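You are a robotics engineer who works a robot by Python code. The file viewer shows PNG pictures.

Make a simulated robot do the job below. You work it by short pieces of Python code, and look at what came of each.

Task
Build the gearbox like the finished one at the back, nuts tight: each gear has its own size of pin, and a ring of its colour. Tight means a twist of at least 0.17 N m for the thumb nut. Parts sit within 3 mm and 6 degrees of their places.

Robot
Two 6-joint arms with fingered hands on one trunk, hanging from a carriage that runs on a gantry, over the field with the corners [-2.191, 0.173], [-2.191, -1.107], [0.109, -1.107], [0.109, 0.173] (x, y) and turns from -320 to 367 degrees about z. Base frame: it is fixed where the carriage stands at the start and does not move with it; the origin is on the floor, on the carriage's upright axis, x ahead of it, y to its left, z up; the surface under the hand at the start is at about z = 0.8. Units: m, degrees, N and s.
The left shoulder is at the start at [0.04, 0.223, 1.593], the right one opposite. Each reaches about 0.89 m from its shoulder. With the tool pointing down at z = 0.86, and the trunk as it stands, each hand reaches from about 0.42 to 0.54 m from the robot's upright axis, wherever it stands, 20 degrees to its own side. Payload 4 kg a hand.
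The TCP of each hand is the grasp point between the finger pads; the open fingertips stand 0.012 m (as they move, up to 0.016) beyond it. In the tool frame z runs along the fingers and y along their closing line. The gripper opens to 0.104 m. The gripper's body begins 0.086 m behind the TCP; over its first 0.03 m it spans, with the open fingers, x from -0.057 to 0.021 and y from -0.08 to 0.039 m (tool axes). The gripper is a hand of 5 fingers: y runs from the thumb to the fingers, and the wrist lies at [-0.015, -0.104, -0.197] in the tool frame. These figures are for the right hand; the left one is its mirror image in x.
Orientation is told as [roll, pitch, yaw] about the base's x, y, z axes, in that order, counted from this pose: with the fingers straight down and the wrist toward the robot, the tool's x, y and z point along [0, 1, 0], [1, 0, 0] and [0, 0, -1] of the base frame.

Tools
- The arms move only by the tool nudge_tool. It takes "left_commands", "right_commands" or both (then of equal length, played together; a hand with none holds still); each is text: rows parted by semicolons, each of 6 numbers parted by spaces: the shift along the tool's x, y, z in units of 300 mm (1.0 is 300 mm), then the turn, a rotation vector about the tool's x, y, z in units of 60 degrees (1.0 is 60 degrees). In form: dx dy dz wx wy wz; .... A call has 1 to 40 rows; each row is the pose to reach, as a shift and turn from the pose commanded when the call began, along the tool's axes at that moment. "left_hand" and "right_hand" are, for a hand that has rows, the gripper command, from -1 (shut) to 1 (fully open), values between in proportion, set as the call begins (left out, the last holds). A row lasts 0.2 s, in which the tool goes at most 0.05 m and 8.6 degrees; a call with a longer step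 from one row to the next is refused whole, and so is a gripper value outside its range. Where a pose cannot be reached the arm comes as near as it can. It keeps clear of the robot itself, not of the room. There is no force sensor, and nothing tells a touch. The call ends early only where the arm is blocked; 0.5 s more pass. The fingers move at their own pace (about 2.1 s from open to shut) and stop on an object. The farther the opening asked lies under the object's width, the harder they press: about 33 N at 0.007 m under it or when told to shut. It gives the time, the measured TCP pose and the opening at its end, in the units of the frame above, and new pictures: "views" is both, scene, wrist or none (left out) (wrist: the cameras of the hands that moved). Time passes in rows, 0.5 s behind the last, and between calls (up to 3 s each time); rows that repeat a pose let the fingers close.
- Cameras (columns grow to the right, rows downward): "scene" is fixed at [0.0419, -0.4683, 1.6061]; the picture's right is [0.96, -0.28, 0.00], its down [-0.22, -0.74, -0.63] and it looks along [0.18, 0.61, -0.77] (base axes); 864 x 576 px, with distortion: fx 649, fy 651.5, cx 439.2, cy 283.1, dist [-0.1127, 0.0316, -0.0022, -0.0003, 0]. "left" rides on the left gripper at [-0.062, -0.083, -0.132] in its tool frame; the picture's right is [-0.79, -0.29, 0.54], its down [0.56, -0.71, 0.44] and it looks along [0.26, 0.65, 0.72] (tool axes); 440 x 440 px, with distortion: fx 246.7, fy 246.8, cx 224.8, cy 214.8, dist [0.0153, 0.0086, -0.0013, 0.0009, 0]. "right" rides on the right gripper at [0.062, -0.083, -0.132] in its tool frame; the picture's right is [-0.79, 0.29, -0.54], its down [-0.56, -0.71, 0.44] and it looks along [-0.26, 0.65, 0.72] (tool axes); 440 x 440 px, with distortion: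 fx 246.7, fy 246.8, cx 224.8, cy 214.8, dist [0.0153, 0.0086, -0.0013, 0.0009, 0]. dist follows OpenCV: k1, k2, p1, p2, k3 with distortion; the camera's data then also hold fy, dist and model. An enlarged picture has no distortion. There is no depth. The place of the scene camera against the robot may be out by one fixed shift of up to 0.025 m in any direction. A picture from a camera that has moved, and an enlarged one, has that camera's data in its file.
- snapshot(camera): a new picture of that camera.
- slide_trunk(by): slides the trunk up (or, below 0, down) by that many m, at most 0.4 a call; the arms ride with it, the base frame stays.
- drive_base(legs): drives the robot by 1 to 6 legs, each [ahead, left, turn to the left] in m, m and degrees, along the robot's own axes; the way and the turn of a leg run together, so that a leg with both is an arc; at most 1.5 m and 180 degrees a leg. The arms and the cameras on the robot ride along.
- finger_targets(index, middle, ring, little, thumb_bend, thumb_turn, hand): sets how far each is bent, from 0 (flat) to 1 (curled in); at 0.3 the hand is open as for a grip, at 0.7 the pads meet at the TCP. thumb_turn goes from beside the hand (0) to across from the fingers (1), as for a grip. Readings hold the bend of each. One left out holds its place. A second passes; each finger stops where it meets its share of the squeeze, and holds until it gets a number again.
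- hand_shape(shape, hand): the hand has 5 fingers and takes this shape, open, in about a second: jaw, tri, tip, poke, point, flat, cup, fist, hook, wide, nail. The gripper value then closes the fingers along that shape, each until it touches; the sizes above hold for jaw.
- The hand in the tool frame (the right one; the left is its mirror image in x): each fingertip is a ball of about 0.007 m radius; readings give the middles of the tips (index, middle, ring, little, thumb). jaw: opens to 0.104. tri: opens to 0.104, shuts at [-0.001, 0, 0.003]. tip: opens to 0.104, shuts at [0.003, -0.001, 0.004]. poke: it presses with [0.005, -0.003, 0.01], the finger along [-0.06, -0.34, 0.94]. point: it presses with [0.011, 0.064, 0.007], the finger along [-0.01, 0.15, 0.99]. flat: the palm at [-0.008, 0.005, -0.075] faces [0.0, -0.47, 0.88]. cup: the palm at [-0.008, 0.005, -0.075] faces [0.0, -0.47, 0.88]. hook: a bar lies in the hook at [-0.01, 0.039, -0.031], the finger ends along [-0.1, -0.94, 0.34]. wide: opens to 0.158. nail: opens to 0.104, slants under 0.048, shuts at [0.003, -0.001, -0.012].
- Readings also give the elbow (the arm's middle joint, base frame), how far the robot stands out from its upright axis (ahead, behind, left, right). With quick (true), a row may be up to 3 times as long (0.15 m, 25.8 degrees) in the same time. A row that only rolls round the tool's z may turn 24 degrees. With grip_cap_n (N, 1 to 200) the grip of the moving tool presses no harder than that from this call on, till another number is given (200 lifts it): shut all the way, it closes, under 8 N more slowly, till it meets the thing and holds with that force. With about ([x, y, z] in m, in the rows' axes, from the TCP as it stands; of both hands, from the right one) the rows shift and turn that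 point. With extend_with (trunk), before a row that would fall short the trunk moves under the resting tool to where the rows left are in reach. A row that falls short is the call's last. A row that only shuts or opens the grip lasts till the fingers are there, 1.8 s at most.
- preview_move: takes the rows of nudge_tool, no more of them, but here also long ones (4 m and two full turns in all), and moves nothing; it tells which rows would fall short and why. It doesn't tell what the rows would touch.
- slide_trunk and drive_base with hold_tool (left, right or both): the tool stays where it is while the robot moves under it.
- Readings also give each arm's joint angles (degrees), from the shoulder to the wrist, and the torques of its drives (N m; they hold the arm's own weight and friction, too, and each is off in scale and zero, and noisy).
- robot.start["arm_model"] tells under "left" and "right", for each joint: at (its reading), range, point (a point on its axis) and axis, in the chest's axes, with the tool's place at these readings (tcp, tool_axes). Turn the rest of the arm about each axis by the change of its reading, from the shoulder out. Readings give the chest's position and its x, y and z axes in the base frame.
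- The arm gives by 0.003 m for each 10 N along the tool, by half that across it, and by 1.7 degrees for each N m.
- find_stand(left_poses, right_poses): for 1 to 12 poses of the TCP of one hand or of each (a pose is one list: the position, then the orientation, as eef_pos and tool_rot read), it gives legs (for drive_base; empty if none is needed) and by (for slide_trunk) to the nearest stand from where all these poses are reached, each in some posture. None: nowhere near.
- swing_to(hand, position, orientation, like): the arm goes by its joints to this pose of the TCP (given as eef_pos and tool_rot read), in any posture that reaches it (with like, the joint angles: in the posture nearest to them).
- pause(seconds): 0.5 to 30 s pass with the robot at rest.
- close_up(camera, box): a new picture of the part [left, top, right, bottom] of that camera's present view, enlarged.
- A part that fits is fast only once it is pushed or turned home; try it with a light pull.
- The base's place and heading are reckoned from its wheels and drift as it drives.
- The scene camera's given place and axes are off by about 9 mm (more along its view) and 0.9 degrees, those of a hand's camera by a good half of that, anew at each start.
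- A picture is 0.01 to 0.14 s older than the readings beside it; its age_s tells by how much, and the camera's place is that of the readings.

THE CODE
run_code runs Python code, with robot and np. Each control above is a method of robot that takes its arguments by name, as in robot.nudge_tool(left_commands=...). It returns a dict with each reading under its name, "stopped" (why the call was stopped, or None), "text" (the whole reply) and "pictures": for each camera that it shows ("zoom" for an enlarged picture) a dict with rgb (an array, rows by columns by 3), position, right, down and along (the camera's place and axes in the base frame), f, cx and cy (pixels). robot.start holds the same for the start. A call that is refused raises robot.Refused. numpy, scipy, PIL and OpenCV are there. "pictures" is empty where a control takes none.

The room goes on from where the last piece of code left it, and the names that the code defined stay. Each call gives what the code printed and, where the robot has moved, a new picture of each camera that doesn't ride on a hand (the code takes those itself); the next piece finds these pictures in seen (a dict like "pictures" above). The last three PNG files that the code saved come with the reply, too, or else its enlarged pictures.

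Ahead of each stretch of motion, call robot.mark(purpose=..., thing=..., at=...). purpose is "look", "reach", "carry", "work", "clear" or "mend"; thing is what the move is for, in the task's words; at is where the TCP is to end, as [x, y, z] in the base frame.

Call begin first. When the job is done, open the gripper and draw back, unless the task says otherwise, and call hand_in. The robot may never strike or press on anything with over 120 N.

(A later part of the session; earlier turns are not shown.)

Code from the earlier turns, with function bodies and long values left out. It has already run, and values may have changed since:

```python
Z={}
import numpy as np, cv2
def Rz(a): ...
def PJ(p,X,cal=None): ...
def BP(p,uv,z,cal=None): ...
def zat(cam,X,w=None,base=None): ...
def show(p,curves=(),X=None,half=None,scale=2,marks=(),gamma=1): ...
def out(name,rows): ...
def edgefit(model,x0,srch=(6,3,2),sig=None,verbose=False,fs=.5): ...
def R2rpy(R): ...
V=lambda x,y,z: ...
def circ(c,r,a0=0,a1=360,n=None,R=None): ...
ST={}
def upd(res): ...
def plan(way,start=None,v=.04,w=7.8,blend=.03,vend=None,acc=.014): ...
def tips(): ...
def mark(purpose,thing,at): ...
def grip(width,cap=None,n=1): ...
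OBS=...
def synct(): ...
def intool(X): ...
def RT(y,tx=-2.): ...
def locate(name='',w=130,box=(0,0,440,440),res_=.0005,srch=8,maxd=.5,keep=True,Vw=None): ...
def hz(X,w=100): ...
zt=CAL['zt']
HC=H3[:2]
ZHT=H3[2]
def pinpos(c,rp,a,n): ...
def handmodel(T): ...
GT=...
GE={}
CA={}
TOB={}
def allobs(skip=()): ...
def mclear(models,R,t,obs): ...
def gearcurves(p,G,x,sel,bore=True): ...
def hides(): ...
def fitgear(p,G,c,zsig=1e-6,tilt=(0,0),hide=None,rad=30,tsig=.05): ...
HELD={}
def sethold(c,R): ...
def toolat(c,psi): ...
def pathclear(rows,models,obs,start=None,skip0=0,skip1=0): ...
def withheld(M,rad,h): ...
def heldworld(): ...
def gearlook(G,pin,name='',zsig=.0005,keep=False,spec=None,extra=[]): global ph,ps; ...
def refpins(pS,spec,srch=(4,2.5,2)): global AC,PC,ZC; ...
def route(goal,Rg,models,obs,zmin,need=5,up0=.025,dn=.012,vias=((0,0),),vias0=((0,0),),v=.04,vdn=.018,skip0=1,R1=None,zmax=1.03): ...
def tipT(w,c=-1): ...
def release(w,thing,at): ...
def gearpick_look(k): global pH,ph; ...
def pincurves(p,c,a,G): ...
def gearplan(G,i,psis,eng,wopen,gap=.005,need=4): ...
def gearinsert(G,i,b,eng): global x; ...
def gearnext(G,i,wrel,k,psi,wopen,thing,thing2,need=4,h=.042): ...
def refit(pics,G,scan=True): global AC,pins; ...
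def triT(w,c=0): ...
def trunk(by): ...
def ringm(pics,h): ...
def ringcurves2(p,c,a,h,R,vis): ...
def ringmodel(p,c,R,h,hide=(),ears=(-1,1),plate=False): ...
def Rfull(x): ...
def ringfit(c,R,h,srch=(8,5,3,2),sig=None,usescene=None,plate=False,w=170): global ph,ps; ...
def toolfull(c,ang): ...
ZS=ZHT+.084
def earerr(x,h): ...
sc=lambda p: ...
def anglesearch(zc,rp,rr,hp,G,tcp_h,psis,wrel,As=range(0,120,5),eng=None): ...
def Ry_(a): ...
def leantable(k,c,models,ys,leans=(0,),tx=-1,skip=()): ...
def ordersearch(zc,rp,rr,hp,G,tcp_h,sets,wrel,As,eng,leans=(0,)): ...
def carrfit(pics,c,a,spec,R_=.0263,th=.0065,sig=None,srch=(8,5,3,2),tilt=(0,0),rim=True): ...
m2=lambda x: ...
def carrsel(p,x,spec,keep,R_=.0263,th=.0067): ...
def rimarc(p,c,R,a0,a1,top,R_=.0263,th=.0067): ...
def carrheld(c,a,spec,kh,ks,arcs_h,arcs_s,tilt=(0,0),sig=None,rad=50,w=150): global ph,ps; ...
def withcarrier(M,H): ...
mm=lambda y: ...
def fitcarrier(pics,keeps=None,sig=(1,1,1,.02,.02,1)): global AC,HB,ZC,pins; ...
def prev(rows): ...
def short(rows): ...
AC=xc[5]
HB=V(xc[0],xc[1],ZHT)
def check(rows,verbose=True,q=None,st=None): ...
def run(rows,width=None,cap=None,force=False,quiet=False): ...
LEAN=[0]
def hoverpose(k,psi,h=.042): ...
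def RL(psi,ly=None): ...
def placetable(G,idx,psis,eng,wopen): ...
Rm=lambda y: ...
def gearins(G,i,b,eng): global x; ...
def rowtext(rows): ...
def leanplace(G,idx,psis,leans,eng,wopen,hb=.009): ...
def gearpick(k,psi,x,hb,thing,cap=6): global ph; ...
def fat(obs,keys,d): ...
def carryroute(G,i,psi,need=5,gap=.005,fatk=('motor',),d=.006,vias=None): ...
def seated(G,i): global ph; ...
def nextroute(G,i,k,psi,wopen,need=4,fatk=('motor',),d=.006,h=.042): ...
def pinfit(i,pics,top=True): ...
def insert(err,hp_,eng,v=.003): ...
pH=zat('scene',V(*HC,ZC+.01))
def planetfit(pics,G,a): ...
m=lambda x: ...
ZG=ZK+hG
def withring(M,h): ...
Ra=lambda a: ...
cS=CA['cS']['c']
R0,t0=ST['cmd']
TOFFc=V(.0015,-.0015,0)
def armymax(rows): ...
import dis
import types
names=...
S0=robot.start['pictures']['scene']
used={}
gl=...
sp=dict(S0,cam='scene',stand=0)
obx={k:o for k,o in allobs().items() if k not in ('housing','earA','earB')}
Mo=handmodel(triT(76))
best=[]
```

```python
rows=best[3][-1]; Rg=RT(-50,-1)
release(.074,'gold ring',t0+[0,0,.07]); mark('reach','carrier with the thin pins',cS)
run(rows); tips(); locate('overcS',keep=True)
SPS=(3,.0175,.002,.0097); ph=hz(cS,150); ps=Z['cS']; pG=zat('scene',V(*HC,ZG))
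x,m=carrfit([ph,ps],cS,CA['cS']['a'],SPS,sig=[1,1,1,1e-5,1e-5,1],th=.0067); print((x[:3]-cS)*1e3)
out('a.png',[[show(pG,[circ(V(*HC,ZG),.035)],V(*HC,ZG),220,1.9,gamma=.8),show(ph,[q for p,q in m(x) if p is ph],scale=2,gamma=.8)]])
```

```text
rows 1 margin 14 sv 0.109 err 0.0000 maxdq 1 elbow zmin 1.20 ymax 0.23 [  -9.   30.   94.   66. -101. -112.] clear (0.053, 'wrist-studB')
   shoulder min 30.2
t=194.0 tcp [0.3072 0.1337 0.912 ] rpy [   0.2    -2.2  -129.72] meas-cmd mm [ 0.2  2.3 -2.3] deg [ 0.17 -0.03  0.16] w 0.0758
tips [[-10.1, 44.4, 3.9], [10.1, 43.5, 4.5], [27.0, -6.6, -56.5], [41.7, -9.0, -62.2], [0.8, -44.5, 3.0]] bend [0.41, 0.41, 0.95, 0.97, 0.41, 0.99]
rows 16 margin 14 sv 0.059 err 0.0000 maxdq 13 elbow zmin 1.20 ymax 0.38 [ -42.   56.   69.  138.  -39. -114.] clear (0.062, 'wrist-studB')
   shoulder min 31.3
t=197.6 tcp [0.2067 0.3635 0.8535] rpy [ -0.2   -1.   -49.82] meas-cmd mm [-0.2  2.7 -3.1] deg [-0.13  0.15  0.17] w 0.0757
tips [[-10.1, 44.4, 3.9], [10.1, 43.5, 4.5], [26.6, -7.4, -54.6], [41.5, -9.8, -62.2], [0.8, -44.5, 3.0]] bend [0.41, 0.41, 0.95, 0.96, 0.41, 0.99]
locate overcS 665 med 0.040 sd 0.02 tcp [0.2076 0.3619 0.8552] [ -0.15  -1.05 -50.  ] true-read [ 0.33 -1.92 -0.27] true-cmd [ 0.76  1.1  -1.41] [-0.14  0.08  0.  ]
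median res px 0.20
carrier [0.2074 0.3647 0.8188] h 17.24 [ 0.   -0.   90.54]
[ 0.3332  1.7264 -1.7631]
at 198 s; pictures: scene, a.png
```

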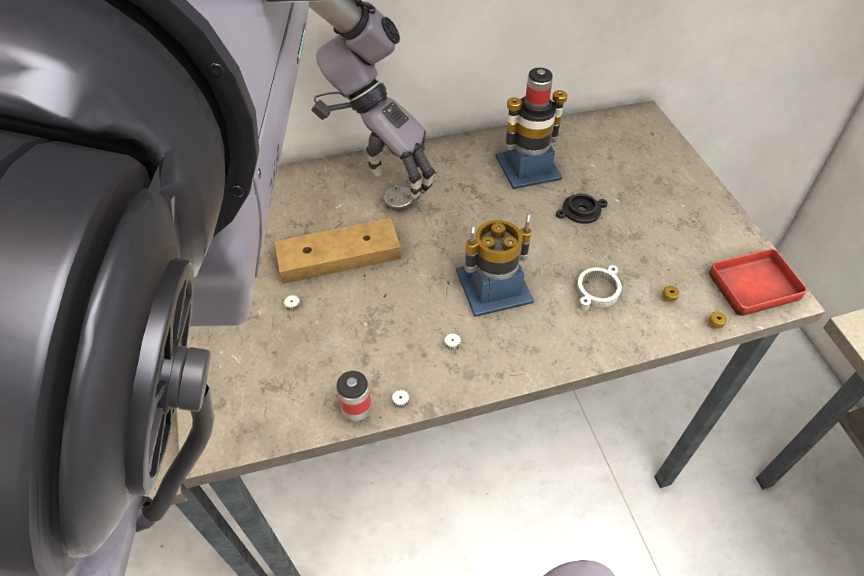

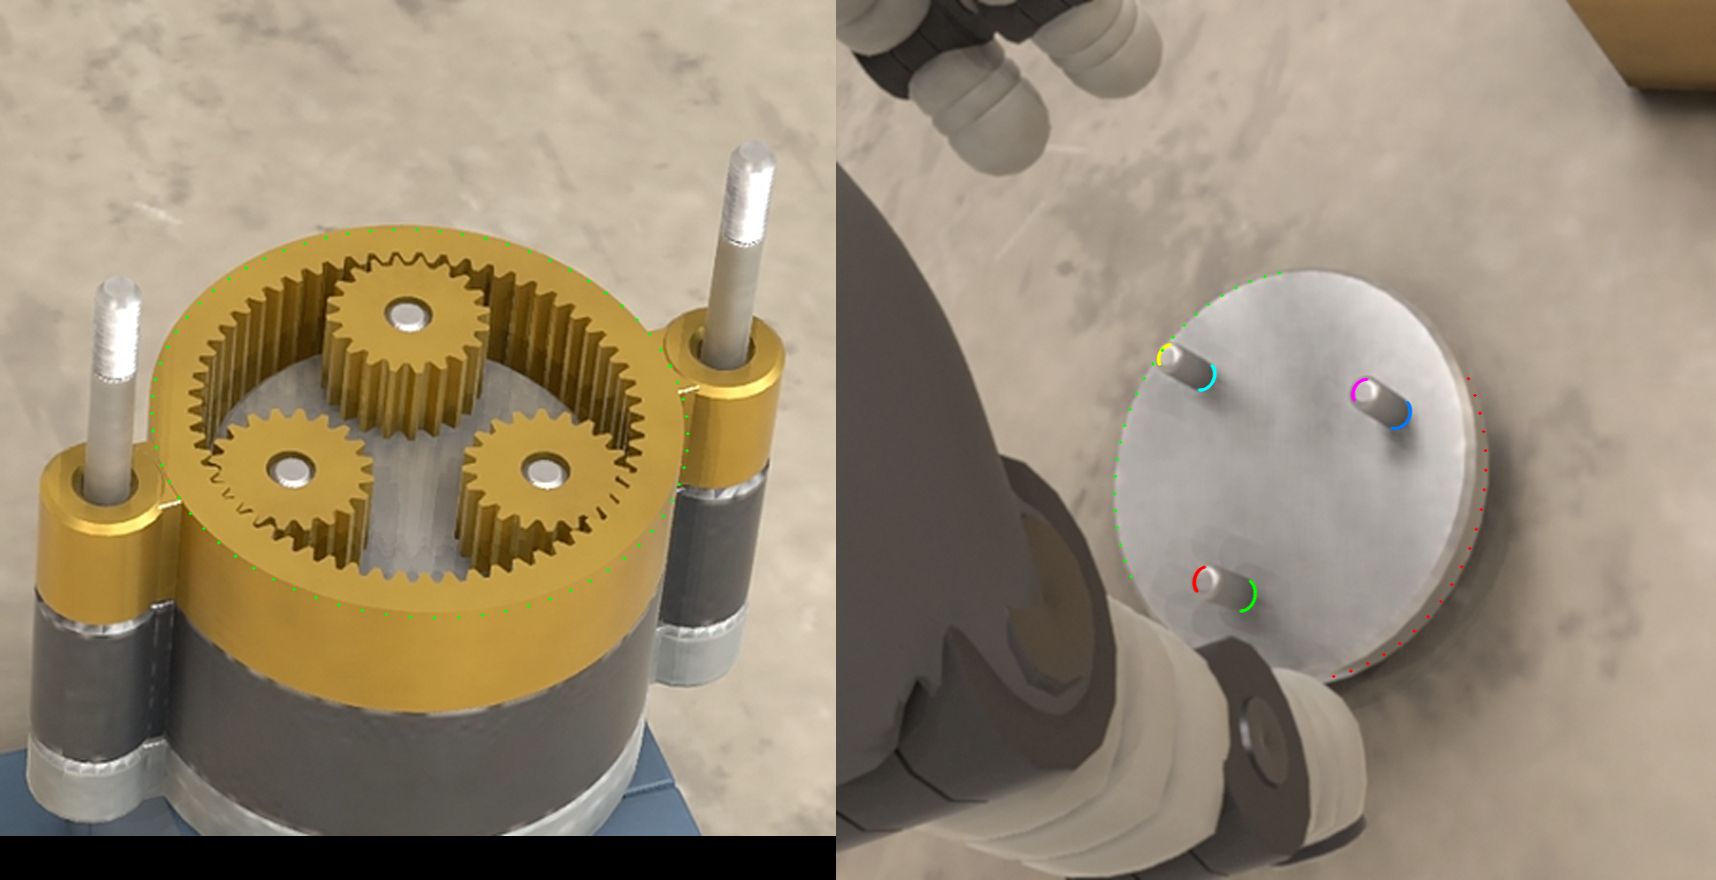

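```python
cS=x[:3].copy(); aS=x[5]; HS_=x[2]-zt; synct(); g=cS+[0,0,-.0002]-Rg@TOFFc
run(plan([(g+[0,0,.018],Rg,.012),(g,Rg,.01)],blend=.008)); locate('',keep=False); print('disc top in tool',intool(cS)*1e3)
grip(0,cap=10); tips(); locate('',keep=False)
x=carrheld(cS,aS,SPS,[2,3,4,5],[2,3],[(-42,60,0),(100,130,1)],[(-60,10,0),(170,240,1)])
```

```text
rows 4 margin 27 sv 0.059 err 0.0000 maxdq 3 elbow zmin 1.28 ymax 0.35 [ -31.   48.   56.  129.  -46. -116.] clear (0.193, 'wrist-ref')
   shoulder min 48.4
t=198.8 tcp [0.2061 0.3628 0.8187] rpy [ -0.2   -0.9  -50.02] meas-cmd mm [-1.1  0.2  0. ] deg [-0.05  0.22 -0.03] w 0.0757
locate  506 med 0.039 sd 0.02 tcp [0.2076 0.3629 0.8189] [ -0.09  -0.99 -50.03] true-read [ 0.09 -0.59  0.14] true-cmd [0.37 0.32 0.18] [-0.05  0.08 -0.03]
disc top in tool [ 1.0141 -1.492  -0.0173]
rows 1 margin 35 sv 0.059 err 0.0000 maxdq 0 elbow zmin 1.28 ymax 0.33 [ -31.   48.   56.  129.  -46. -116.] clear (0.193, 'wrist-ref')
   shoulder min 48.4
t=200.5 tcp [0.2061 0.3628 0.8187] rpy [ -0.2   -0.8  -50.02] meas-cmd mm [-1.1  0.2  0. ] deg [ 0.02  0.28 -0.03] w 0.0469
tips [[-7.1, 28.2, 3.6], [9.6, 29.1, 4.0], [26.1, -7.0, -56.9], [42.7, -8.3, -64.3], [-0.1, -34.1, 3.5]] bend [0.54, 0.53, 0.96, 0.97, 0.5, 1.0]
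locate  526 med 0.037 sd 0.02 tcp [0.2071 0.3628 0.8188] [ -0.06  -0.86 -50.06] true-read [ 0.18 -1.35 -0.01] true-cmd [-0.1   0.19  0.17] [ 0.06  0.13 -0.06]
median res px 0.18
carrier [0.2064 0.3661 0.8189] [ 0.19  0.02 90.23] in tool [ 1.65 -2.99 -0.15]
at 201 s; pictures: scene, a.png
```

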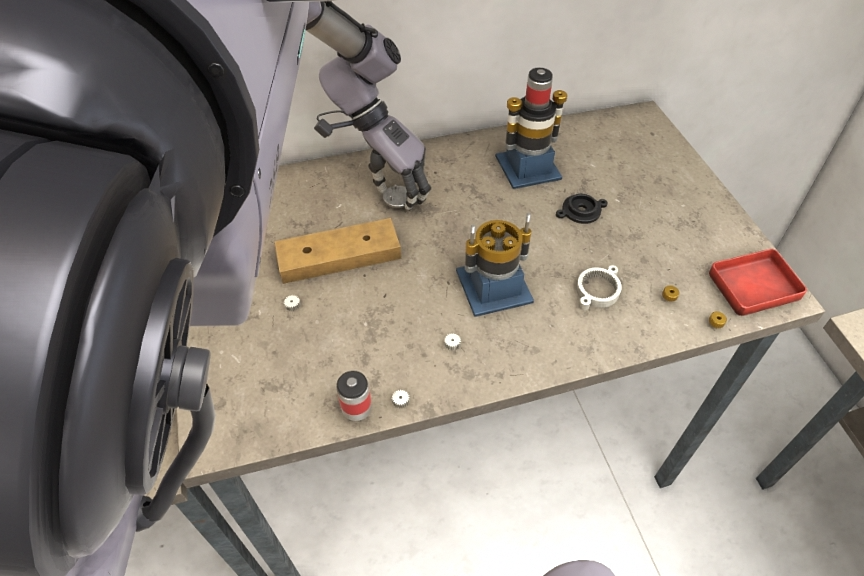

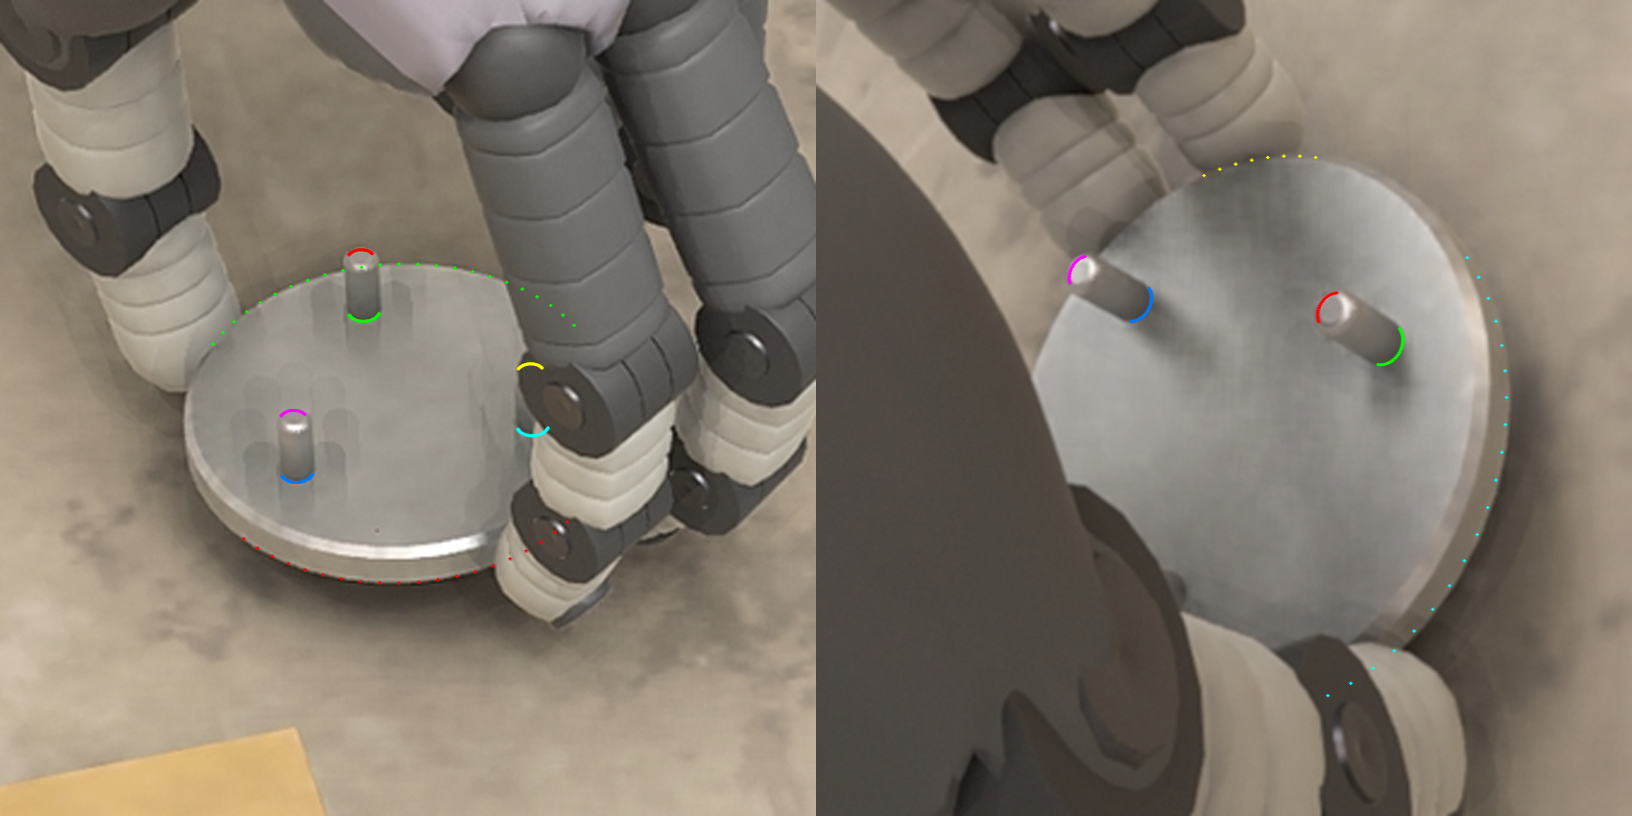

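```python
sethold(x[:3],Rfull(x)); synct(); TOB.pop('cS')
mm=lambda y:[(pG,circ(q,.00316)) for q in pinpos(V(y[0],y[1],ZHT+.0460),.019,y[2],3)]
y=edgefit(mm,[*HB[:2],AC],srch=(5,3,2),verbose=True); print((y[:2]-HC)*1e3,np.degrees(y[2])); CG=y[:2].copy()
Mh=withcarrier(handmodel(np.array(ST['rd']['left_fingertips'])*1e3),HS_); R0,t0=ST['cmd']
goal,Rg=toolfull(V(*CG,ZG+.005+HS_),89); print(goal,R2rpy(Rg)); best=[]
for v1 in ((.225,.32,.875),(.24,.30,.89),(.26,.28,.90)):
  for v2 in ((.295,.20,.955),(.30,.19,.955),(.285,.20,.955),(.29,.19,.955)):
    for dy in (0,-12):
      rows=plan([(t0+[0,0,.025],R0,.018),(V(*v1),Rz(np.radians(dy))@Rg,.04),(V(*v2),Rz(np.radians(dy))@Rg,.04),(goal+[0,0,.012],Rg,.02),(goal,Rg,.012)],blend=[.018,.04,.03,.008]); w=check(rows,False)
      if w[2]<1e-4 and w[0]>4: best.append((len(rows),round(w[3]),round(w[0]),round(w[1],3),pathclear(rows,[Mh],allobs(),skip1=1),v1,v2,dy,rows))
best.sort(key=lambda b:(-min(b[4][0],9),b[0]+b[1]))
for b_ in best[:5]: print(b_[:-1])
print([mclear([Mh],*r,allobs()) for r in best[0][-1]])
```

```text
median res px 0.22
[ 0.3834 -0.068 ] 73.40461219514602
[0.3087 0.1276 0.9399] [ -0.1653  -1.0215 -51.288 ]
(12, 17, 17, np.float64(0.037), (8, 'studB', 9), (0.225, 0.32, 0.875), (0.29, 0.19, 0.955), -12)
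(12, 17, 17, np.float64(0.037), (8, 'studB', 9), (0.24, 0.3, 0.89), (0.29, 0.19, 0.955), -12)
(12, 17, 18, np.float64(0.039), (8, 'studB', 9), (0.26, 0.28, 0.9), (0.29, 0.19, 0.955), -12)
(12, 18, 16, np.float64(0.036), (8, 'studB', 9), (0.26, 0.28, 0.9), (0.285, 0.2, 0.955), -12)
(12, 19, 15, np.float64(0.033), (8, 'studB', 9), (0.225, 0.32, 0.875), (0.285, 0.2, 0.955), -12)
[(43, 'blk81'), (39, 'blk81'), (35, 'blk81'), (49, 'blk81'), (58, 'housing'), (34, 'housing'), (22, 'housing'), (20, 'housing'), (9, 'studB'), (10, 'studB'), (13, 'housing'), (5, 'housing')]
at 201 s; pictures: none, as the robot has not moved
```

```python
best=[]
for dy1,dy2 in ((-12,-12),(-20,-12),(-25,-20),(-18,-6),(-25,-6)):
    rows=plan([(t0+[0,0,.025],R0,.018),(V(.26,.28,.90),Rz(np.radians(dy1))@Rg,.04),(V(.292,.19,.957),Rz(np.radians(dy2))@Rg,.035),(goal+[0,0,.014],Rg,.02),(goal,Rg,.012)],blend=[.018,.04,.03,.008]); w=check(rows,False)
    best.append((len(rows),round(w[3]),round(w[0]),round(w[1],3),pathclear(rows,[Mh],allobs(),skip1=1),dy1,dy2,rows)); print(best[-1][:-1])
b_=min([b_ for b_ in best if b_[4][0]>=8],key=lambda b:b[0]+b[1]); rows=b_[-1]
mark('carry','carrier with the thin pins',goal-[0,0,.010]); run(rows); tips()
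locate('',keep=False); c,tl=heldworld(); Rw=ST['true'][0]@HELD['R']; print(c,np.degrees(tl))
AH=[(-42,60,0),(100,130,1)]; AS=[(-60,10,0),(170,240,1)]
x=carrheld(c,np.arctan2(Rw[1,0],Rw[0,0]),SPS,[2,3,4,5],[0,1,2,3],AH,AS,tilt=tl,sig=[1,1,.002,.03,.03,1],rad=16)
print('sun bottom - axis',(x[:3]-Rfull(x)[:,2]*HS_-V(*CG,ZG))*1e3)
```

```text
(13, 14, 18, np.float64(0.038), (8, 'studB', 9), -12, -12)
(13, 16, 18, np.float64(0.042), (8, 'studB', 9), -20, -12)
(15, 14, 21, np.float64(0.05), (10, 'studB', 11), -25, -20)
(13, 21, 16, np.float64(0.036), (6, 'studB', 9), -18, -6)
(13, 23, 17, np.float64(0.039), (6, 'studB', 9), -25, -6)
rows 13 margin 18 sv 0.038 err 0.0000 maxdq 14 elbow zmin 1.27 ymax 0.38 [-38.  39. 116.  51. -39. -32.] clear (0.084, 'wrist-studA')
   shoulder min 39.2
t=203.7 tcp [0.3083 0.1273 0.9384] rpy [ -0.4   -1.   -51.12] meas-cmd mm [-0.4 -0.3 -1.5] deg [-0.13  0.2   0.16] w 0.0453
tips [[-7.1, 28.2, 3.6], [10.2, 27.7, 4.1], [27.2, -6.4, -66.1], [43.1, -8.0, -70.9], [-0.1, -34.1, 3.5]] bend [0.54, 0.54, 1.0, 1.0, 0.51, 1.0]
locate  370 med 0.023 sd 0.05 tcp [0.3081 0.1273 0.9389] [ -0.21  -1.03 -51.43] true-read [0.19 0.32 0.09] true-cmd [-0.59 -0.34 -1.02] [-0.03  0.03 -0.15]
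[0.3075 0.1307 0.939 ] [-0.0346  0.0309]
median res px 0.26
carrier [0.3079 0.1306 0.9389] [-0.48 -0.   88.62] in tool [ 1.94 -2.71 -0.04]
sun bottom - axis [-0.1777 -0.529   3.8665]
at 204 s; pictures: scene, a.png
```

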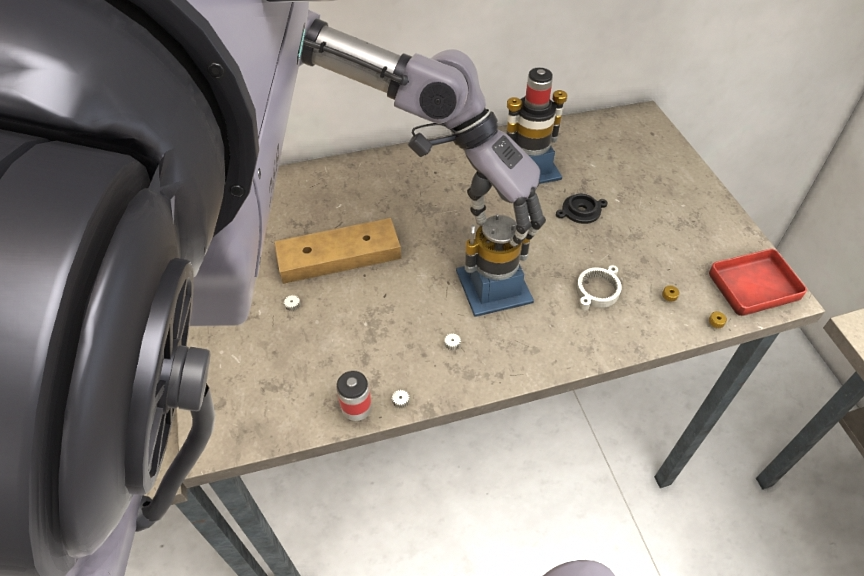

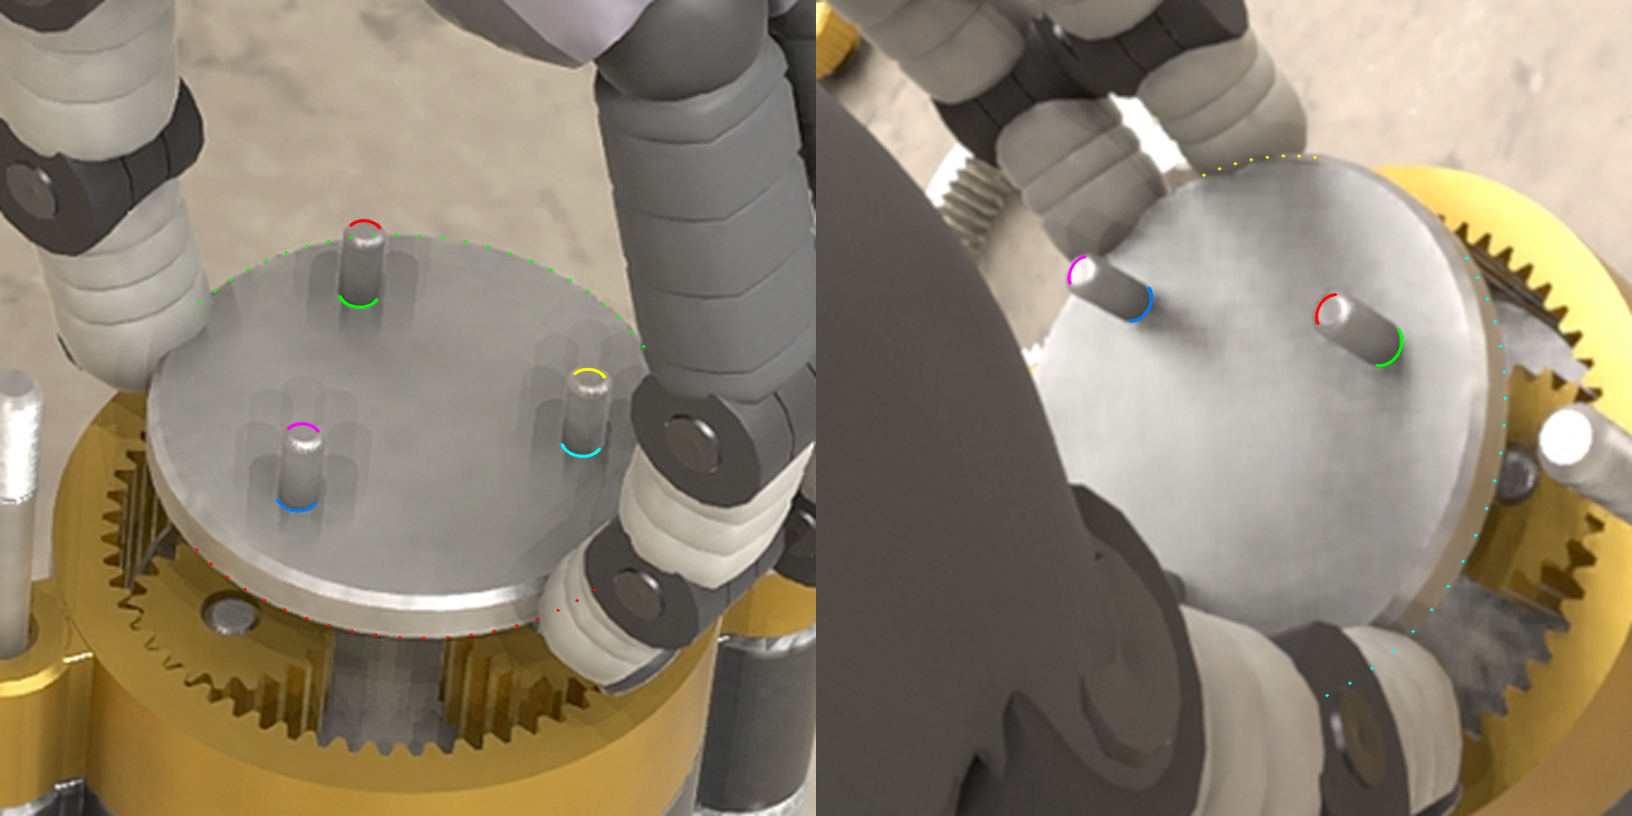

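```python
sethold(x[:3],Rfull(x)); synct(); R,t=ST['cmd']; d=V(.0001,.0005,0)
g=V(t[0],t[1],ZG+.0118)+d
run(plan([(t+d-[0,0,.002],R,.002),(g,R,.003)],blend=.001)); tips()
locate('',keep=False); c,tl=heldworld(); Rw=ST['true'][0]@HELD['R']
x=carrheld(c,np.arctan2(Rw[1,0],Rw[0,0]),SPS,[2,3,4,5],[0,1,2,3],AH,AS,tilt=tl,sig=[1,1,.002,.03,.03,1],rad=16)
print('sun bottom - axis',(x[:3]-Rfull(x)[:,2]*HS_-V(*CG,ZG))*1e3)
```

```text
rows 4 margin 28 sv 0.086 err 0.0000 maxdq 1 elbow zmin 1.26 ymax 0.30 [-37.  38. 114.  52. -40. -34.] clear (0.075, 'wrist-studA')
   shoulder min 37.5
t=204.9 tcp [0.3067 0.1298 0.9305] rpy [ -0.2   -1.   -51.22] meas-cmd mm [-1.5  2.   0.9] deg [0.03 0.01 0.21] w 0.0446
tips [[-7.1, 28.2, 3.6], [10.2, 29.0, 4.1], [26.1, -4.9, -66.3], [42.3, -6.8, -70.2], [0.7, -33.7, 2.9]] bend [0.54, 0.53, 1.0, 1.0, 0.51, 1.0]
locate  390 med 0.025 sd 0.05 tcp [0.3078 0.128  0.9309] [ -0.22  -1.   -51.25] true-read [1.38 0.17 1.21] true-cmd [-0.39  0.17  1.35] [0.02 0.03 0.18]
median res px 0.20
carrier [0.3079 0.1313 0.9307] [-1.03  0.86 88.55] in tool [ 2.18 -2.54  0.2 ]
sun bottom - axis [-0.437  -0.0042 -4.3315]
at 205 s; pictures: scene, a.png
```

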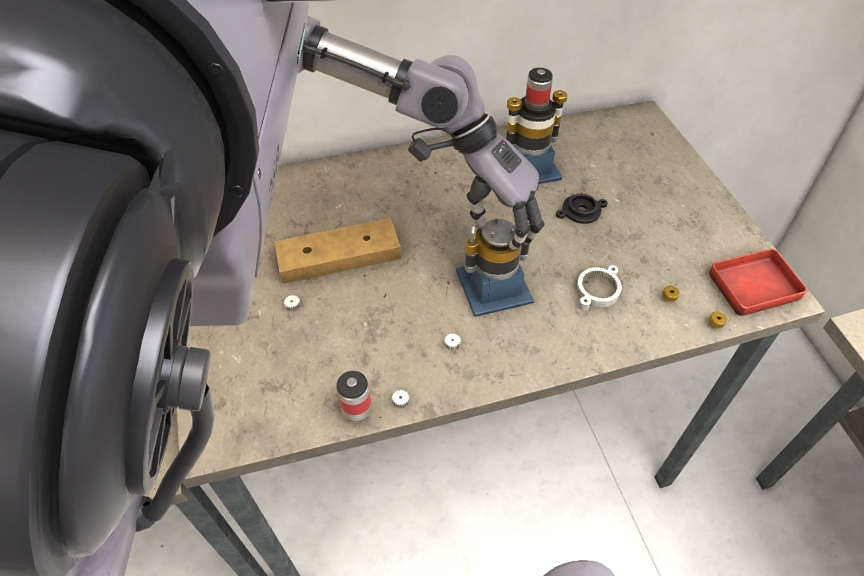

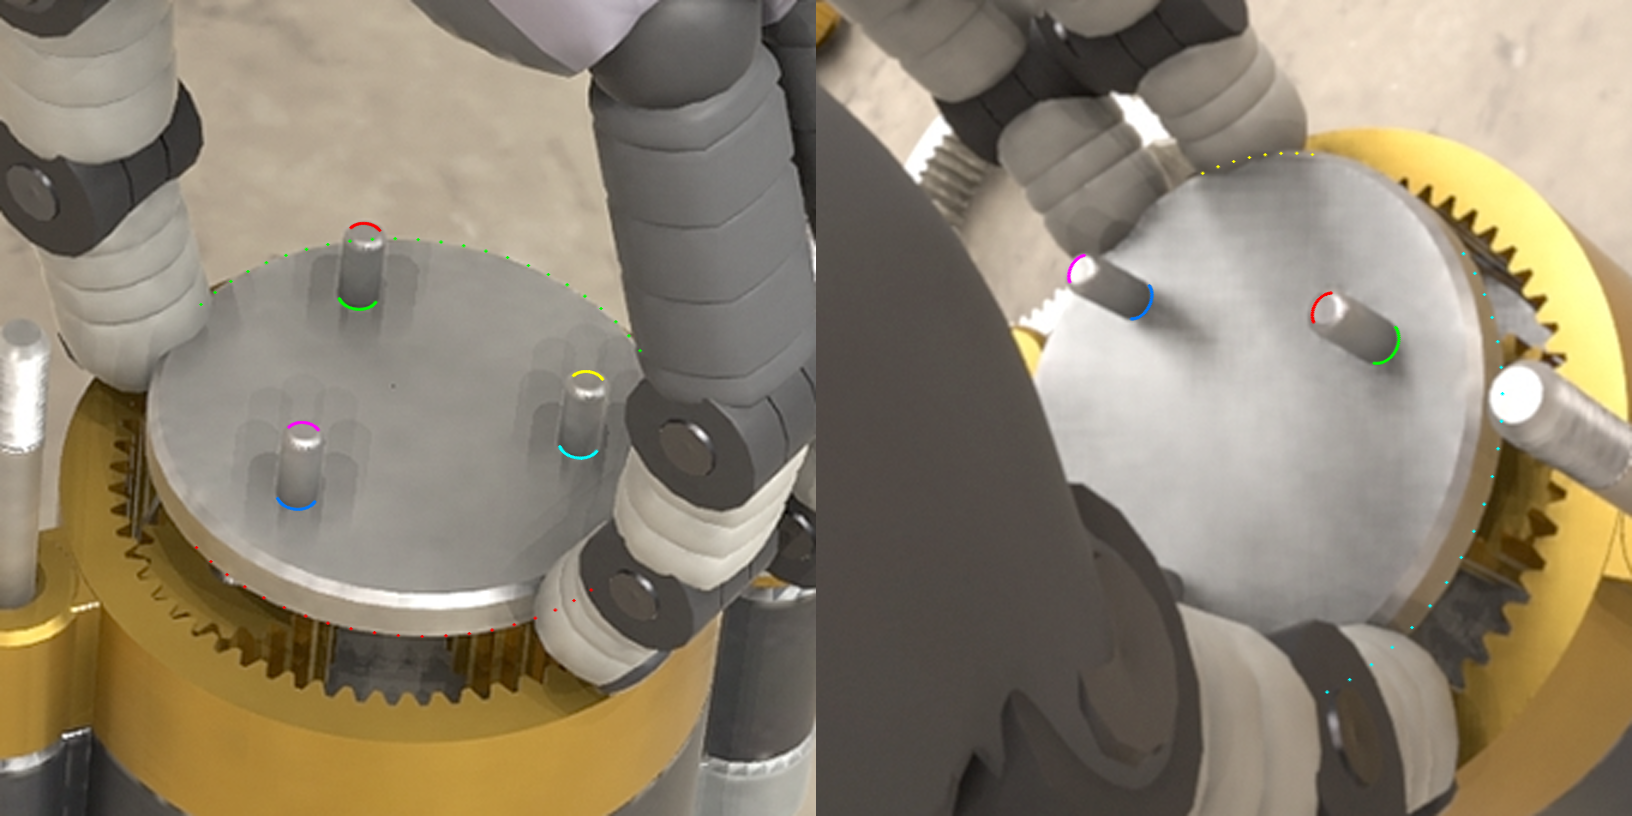

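```python
synct(); R,t=ST['cmd']; print(mclear([handmodel(triT(58,-1.5))],R,t,{k:OBS[k] for k in ('studA','studB')}))
release(.057,'carrier with the thin pins',t+[0,0,.05]); locate('',keep=False)
x=carrheld(V(*CG,ZG+.0066),x[5],SPS,[2,3,4,5],[0,1,2,3],AH,AS,sig=[1,1,.002,.03,.03,1],rad=30)
print((x[:3]-V(*HC,ZHT))*1e3)
```

```text
(5, 'studB')
rows 1 margin 29 sv 0.087 err 0.0000 maxdq 0 elbow zmin 1.26 ymax 0.30 [-37.  38. 115.  52. -40. -34.] clear (0.076, 'wrist-studA')
   shoulder min 37.8
t=206.2 tcp [0.3072 0.1299 0.9304] rpy [ -0.2   -1.   -51.22] meas-cmd mm [-0.7  1.9 -0.5] deg [ 0.01 -0.02  0.03] w 0.0574
tips [[-9.2, 34.5, 3.6], [10.6, 36.2, 4.9], [25.9, -6.7, -55.7], [41.6, -9.4, -62.9], [-0.5, -37.1, 2.8]] bend [0.48, 0.48, 0.96, 0.97, 0.48, 1.0]
locate  394 med 0.027 sd 0.05 tcp [0.3083 0.1282 0.9302] [ -0.2   -1.01 -51.25] true-read [1.35 0.31 0.62] true-cmd [ 0.44  0.25 -0.73] [ 0.   -0.02  0.  ]
median res px 0.19
carrier [0.3085 0.1322 0.9238] [ 0.1  -0.14 86.98] in tool [ 2.69 -3.12  6.34]
[ 0.7243  1.1632 52.2105]
at 206 s; pictures: scene, a.png
```

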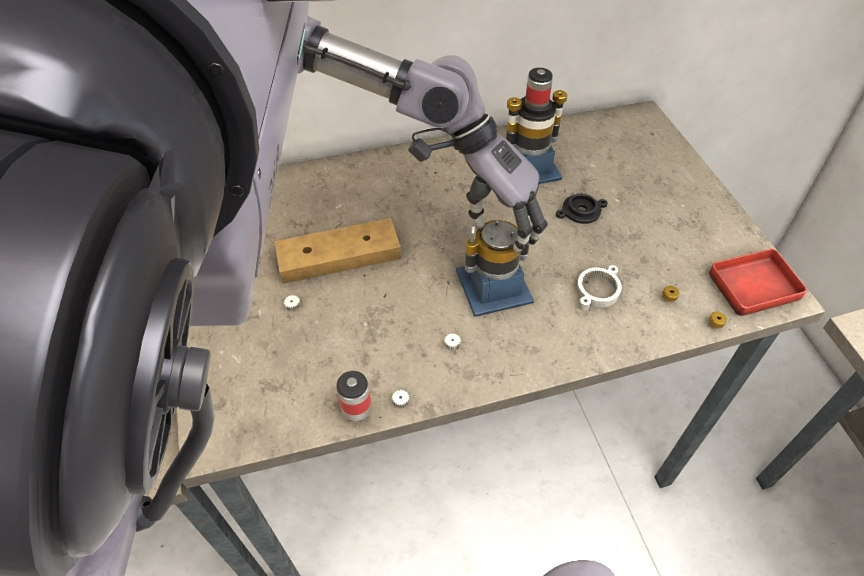

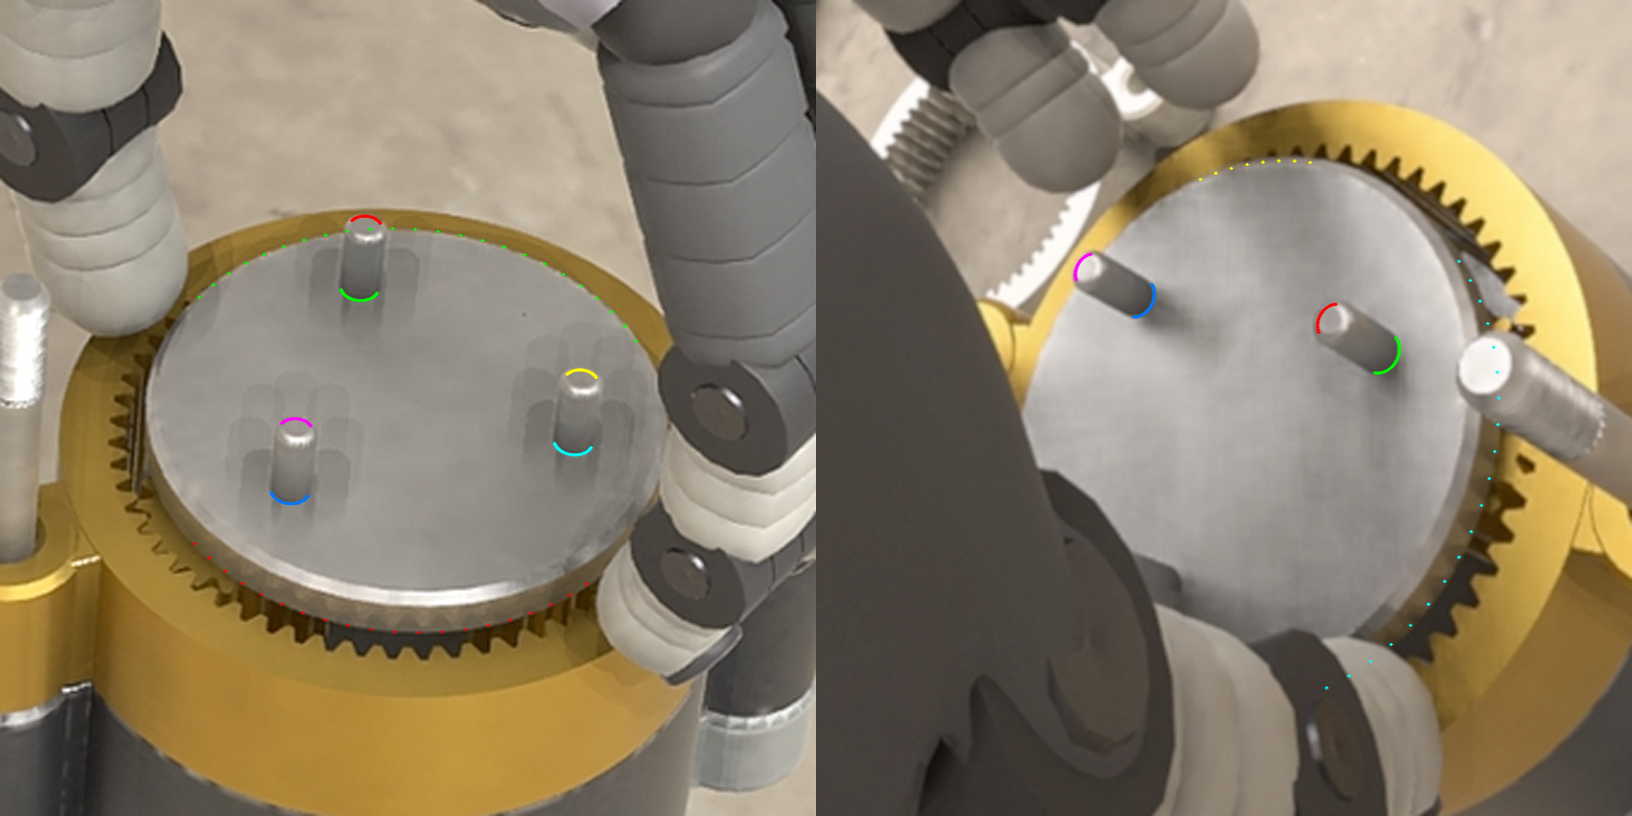

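```python
ZC=x[2]; AC=x[5]; SP=SPS; FULL=[]; HB=V(x[0],x[1],ZHT); G=GT['w']
pins=pinpos(V(*HB[:2],ZC),SP[1],AC,3); OBS['disc']=(HB[:2].copy(),.0265,ZC)
for i,q in enumerate(pins): OBS['pin%d'%i]=(q[:2],SP[2],ZC+SP[3])
Mo=[handmodel(tipT(34))]
leantable('w3',V(*GE['w3']['c'][:2],zt+.0115),Mo,range(-120,-49,10),(0,6))
leantable('w1',V(*GE['w1']['c'][:2],zt+.0115),Mo,range(-170,-119,10),(0,6))
leantable('w2',V(*GE['w2']['c'][:2],zt+.0115),Mo,range(-120,-19,10),(0,6))
ps_=range(-130,-39,10)
leanplace(G,(0,1,2),ps_,(0,6),.0055,28,hb=.008)
sv=dict(OBS); OBS['pin0']=(sv['pin0'][0],G['ro'],ZC+.01); print('0 full'); leanplace(G,(1,2),ps_,(0,6),.0055,28,hb=.008)
OBS['pin2']=(sv['pin2'][0],G['ro'],ZC+.01); print('0,2 full'); leanplace(G,(1,),ps_,(0,6),.0055,28,hb=.008); OBS.update(sv)
```

```text
w3 lean 0: -120:[m18 s133 c12 a57] -110:[m20 s129 c16 a62] -100:[m21 s124 c20 a60] -90:[m21 s119 c23 a55] -80:[m20 s112 c24 a50] -70:[m19 s105 c24 a44] -60:[m17 s97 c22 a38] -50:[m15 s89 c15 a32]
w3 lean 6: -120:[m20 s129 c4motor a61] -110:[m20 s125 c9motor a57] -100:[m21 s119 c12 a52] -90:[m20 s113 c14 a47] -80:[m19 s106 c15 a42] -70:[m17 s98 c16 a36] -60:[m15 s90 c13 a31] -50:[m12 s81 c7motor a26]
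w1 lean 0: -170:[m12 s133 c46 a115] -160:[m20 s132 c40 a123] -150:[m20 s130 c35 a135] -140:[m18 s125 c29 a150] -130:[m17 s116 c24 a167] -120:[m15 s105 c20 a185]
w1 lean 6: -170:[m8 s133 c43 a125] -160:[m15 s131 c37 a137] -150:[m18 s126 c32 a152] -140:[m16 s117 c27 a169] -130:[m15 s107 c22 a187] -120:[m13 s96 c19 a205]
w2 lean 0: -120:[m29 s135 c26 a-10] -110:[m35 s130 c28 a-15] -100:[m36 s123 c24 a-13] -90:[m37 s115 c21 a-4] -80:[m37 s107 c22 a7] -70:[m34 s99 c20 a19] -60:[m32 s93 c23 a29] -50:[m30 s88 c25 a39] -40:[m28 s84 c21 a49] -30:[m25 s82 c20 a59] -20:[m21 s73 c22 a55]
w2 lean 6: -120:[m34 s131 c26 a-12] -110:[m36 s124 c29 a-9] -100:[m37 s116 c30 a-1] -90:[m36 s108 c30 a11] -80:[m34 s100 c30 a23] -70:[m32 s94 c31 a33] -60:[m30 s89 c31 a42] -50:[m28 s85 c30 a52] -40:[m25 s83 c27 a58] -30:[m21 s76 c26 a48] -20:[m18 s50 c28 a42]
pin0 lean0: -130:[4 2] -120:[10 0] -110:[9 -1] -100:[6 1] -90:[5 4] -80:[7 6] -70:[10 2] -60:[13 0] -50:[14 -1] -40:[7 1]
pin0 lean6: -130:[2 3] -120:[8 0] -110:[13 -1] -100:[11 1] -90:[10 4] -80:[11 6] -70:[13 3] -60:[16 0] -50:[15 -1] -40:[9 1]
pin1 lean0: -130:[11 3] -120:[14 1] -110:[17 1] -100:[20 3] -90:[21 5] -80:[18 8] -70:[15 12] -60:[11 15] -50:[7 18] -40:[2 14]
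pin1 lean6: -130:[11 2] -120:[14 1] -110:[17 1] -100:[20 3] -90:[21 5] -80:[17 8] -70:[13 12] -60:[9 15] -50:[5 18] -40:[0 14]
pin2 lean0: -130:[-1 11] -120:[4 15] -110:[8 16] -100:[11 12] -90:[10 9] -80:[8 6] -70:[5 3] -60:[3 1] -50:[3 1] -40:[2 3]
pin2 lean6: -130:[1 11] -120:[5 15] -110:[9 16] -100:[11 12] -90:[12 9] -80:[10 5] -70:[8 2] -60:[6 1] -50:[6 1] -40:[5 3]
0 full
pin1 lean0: -130:[11 -5] -120:[14 -5] -110:[17 -5] -100:[20 -5] -90:[21 -5] -80:[18 -2] -70:[15 1] -60:[11 5] -50:[7 8] -40:[2 12]
pin1 lean6: -130:[11 -5] -120:[14 -5] -110:[17 -5] -100:[20 -5] -90:[21 -5] -80:[17 -2] -70:[13 2] -60:[9 5] -50:[5 8] -40:[0 12]
pin2 lean0: -130:[-1 11] -120:[4 9] -110:[8 6] -100:[11 2] -90:[10 -1] -80:[8 -4] -70:[5 -5] -60:[3 -5] -50:[3 -5] -40:[2 -5]
pin2 lean6: -130:[1 11] -120:[5 9] -110:[9 6] -100:[11 2] -90:[12 -1] -80:[10 -4] -70:[8 -5] -60:[6 -5] -50:[6 -5] -40:[5 -5]
0,2 full
pin1 lean0: -130:[11 -5] -120:[14 -5] -110:[17 -5] -100:[20 -5] -90:[21 -5] -80:[18 -2] -70:[15 1] -60:[11 5] -50:[7 7] -40:[2 4]
pin1 lean6: -130:[11 -5] -120:[14 -5] -110:[17 -5] -100:[20 -5] -90:[21 -5] -80:[17 -2] -70:[13 2] -60:[9 5] -50:[5 7] -40:[0 4]
at 206 s; pictures: none, as the robot has not moved
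```

```python
synct(); R,t=ST['cmd']; LEAN[0]=0; top=V(t[0]-.015,t[1]-.012,ZS+.03)
rows=plan([(V(t[0],t[1],t[2]+.03),R,.022),(top,RT(-58,-1),.03)],blend=.012)
print(pathclear(rows,[handmodel(triT(58,-1))],{k:OBS[k] for k in ('studA','studB')}), mclear([handmodel(tipT(104))],*rows[-1],OBS))
mark('clear','carrier with the thin pins',top); run(rows)
goal,Rg=hoverpose('w3',-85); mark('reach','white gear',goal)
upd(robot.hand_shape(shape='tip',hand='left')); tips()
locate('',keep=False); pw1=hz(V(*HB[:2],ZC+.005),110)
Ms=[handmodel(tipT(34)),handmodel(tipT(104))]
rows=plan([(V(.20,.05,top[2]-.012),RL(-74),.04),(goal+[0,0,.035],Rg,.035),(goal,Rg,.018)],blend=[.05,.025]); check(rows); print([mclear(Ms,*r,allobs()) for r in rows],pathclear(rows,Ms[:1],allobs()))
```

```text
(5, 'studB', 0) (33, 'studA')
rows 4 margin 19 sv 0.070 err 0.0000 maxdq 5 elbow zmin 1.27 ymax 0.34 [-44.  49. 125.  52. -37. -27.] clear (0.085, 'wrist-studA')
   shoulder min 39.4
t=207.5 tcp [0.2917 0.1163 0.9853] rpy [ -0.2   -1.1  -57.92] meas-cmd mm [-1.6  0.1 -0.3] deg [-0.19  0.12  0.07] w 0.0576
tips [[-11.3, 56.8, 2.4], [10.2, -4.0, -42.0], [25.9, -6.7, -55.7], [42.1, -8.8, -61.5], [-0.1, -58.4, 2.1]] bend [0.32, 0.9, 0.95, 0.96, 0.34, 0.98]
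locate  447 med 0.032 sd 0.06 tcp [0.2929 0.116  0.9851] [ -0.02  -1.05 -58.04] true-read [0.12 0.18 0.25] true-cmd [-0.34 -0.16 -0.45] [-0.06 -0.01 -0.04]
rows 11 margin 13 sv 0.071 err 0.0000 maxdq 9 elbow zmin 1.22 ymax 0.34 [-41.  -2. 110.  40. -62. -89.] clear (0.073, 'wrist-motor')
   shoulder min -2.3
[(19, 'studA'), (18, 'studA'), (40, 'studA'), (65, 'studA'), (87, 'studA'), (96, 'motor'), (68, 'motor'), (45, 'motor'), (36, 'motor'), (31, 'w3'), (23, 'w3')] (17, 'studA', 1)
at 212 s; pictures: scene, 1809_zoom.png, 1810_zoom.png, 1811_zoom.png
```

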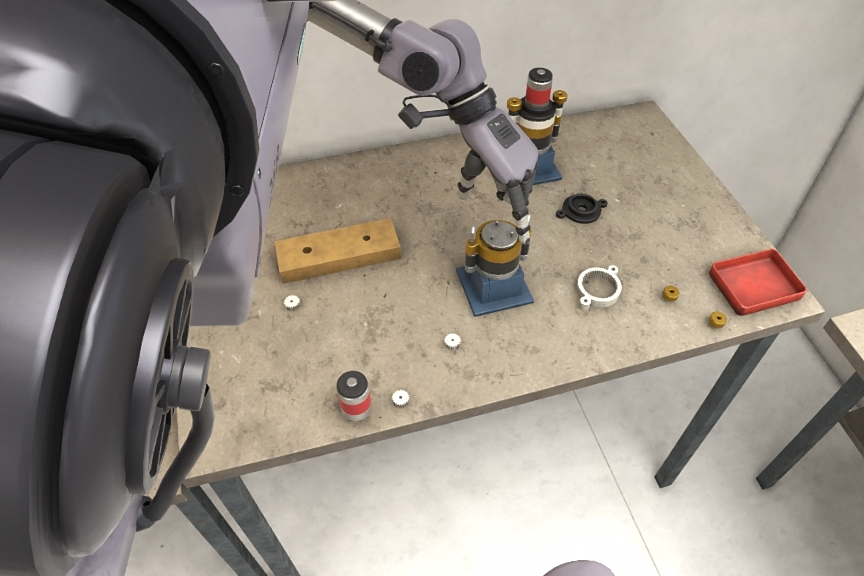

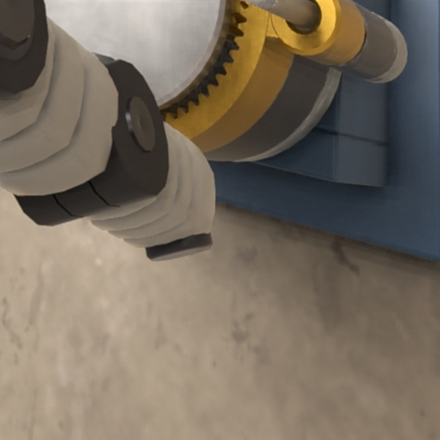

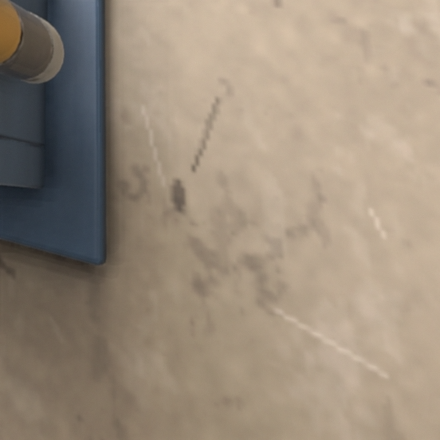

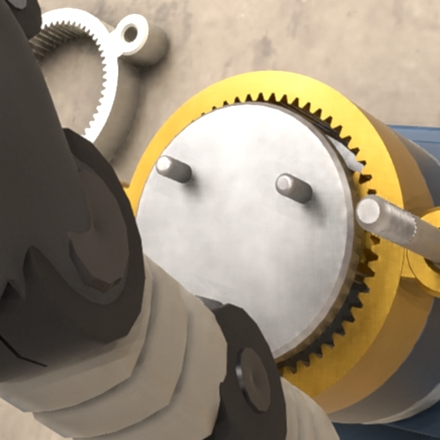

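```python
run(rows,width=.034); tips(); xg=gearpick_look('w3')
xc,_=fitcarrier([pH,pw1],keeps=[range(7),[2,3,4,5]],sig=(1,1,.0005,.005,.005,1))
```

```text
rows 11 margin 13 sv 0.071 err 0.0000 maxdq 9 elbow zmin 1.22 ymax 0.34 [-41.  -2. 110.  40. -62. -89.] clear (0.073, 'wrist-motor')
   shoulder min -2.3
t=217.3 tcp [ 0.114  -0.0288  0.8427] rpy [  0.2   -1.2  -84.92] meas-cmd mm [-1.3  0.9 -0.9] deg [ 0.12 -0.19  0.08] w 0.0343
tips [[-7.7, 22.7, 4.5], [10.1, -3.1, -46.1], [25.9, -6.9, -54.3], [42.9, -9.3, -62.5], [-0.2, -24.8, 3.2]] bend [0.58, 0.93, 0.95, 0.96, 0.57, 1.0]
locate  253 med 0.024 sd 0.07 tcp [ 0.1146 -0.0293  0.8431] [  0.27  -1.2  -84.97] true-read [ 0.5  -0.88 -0.15] true-cmd [-0.74  0.3  -0.56] [ 0.12 -0.26  0.04]
median res px 0.18
w3 moved mm [-0.01  0.06  0.  ] [-0.4 -0.3]
median res px 0.26
centre-HC [0.7609 1.2031] z-ZHT 52.19086577016996 [-0.0268 -0.0394 86.9429]
at 217 s; pictures: scene, a.png
```

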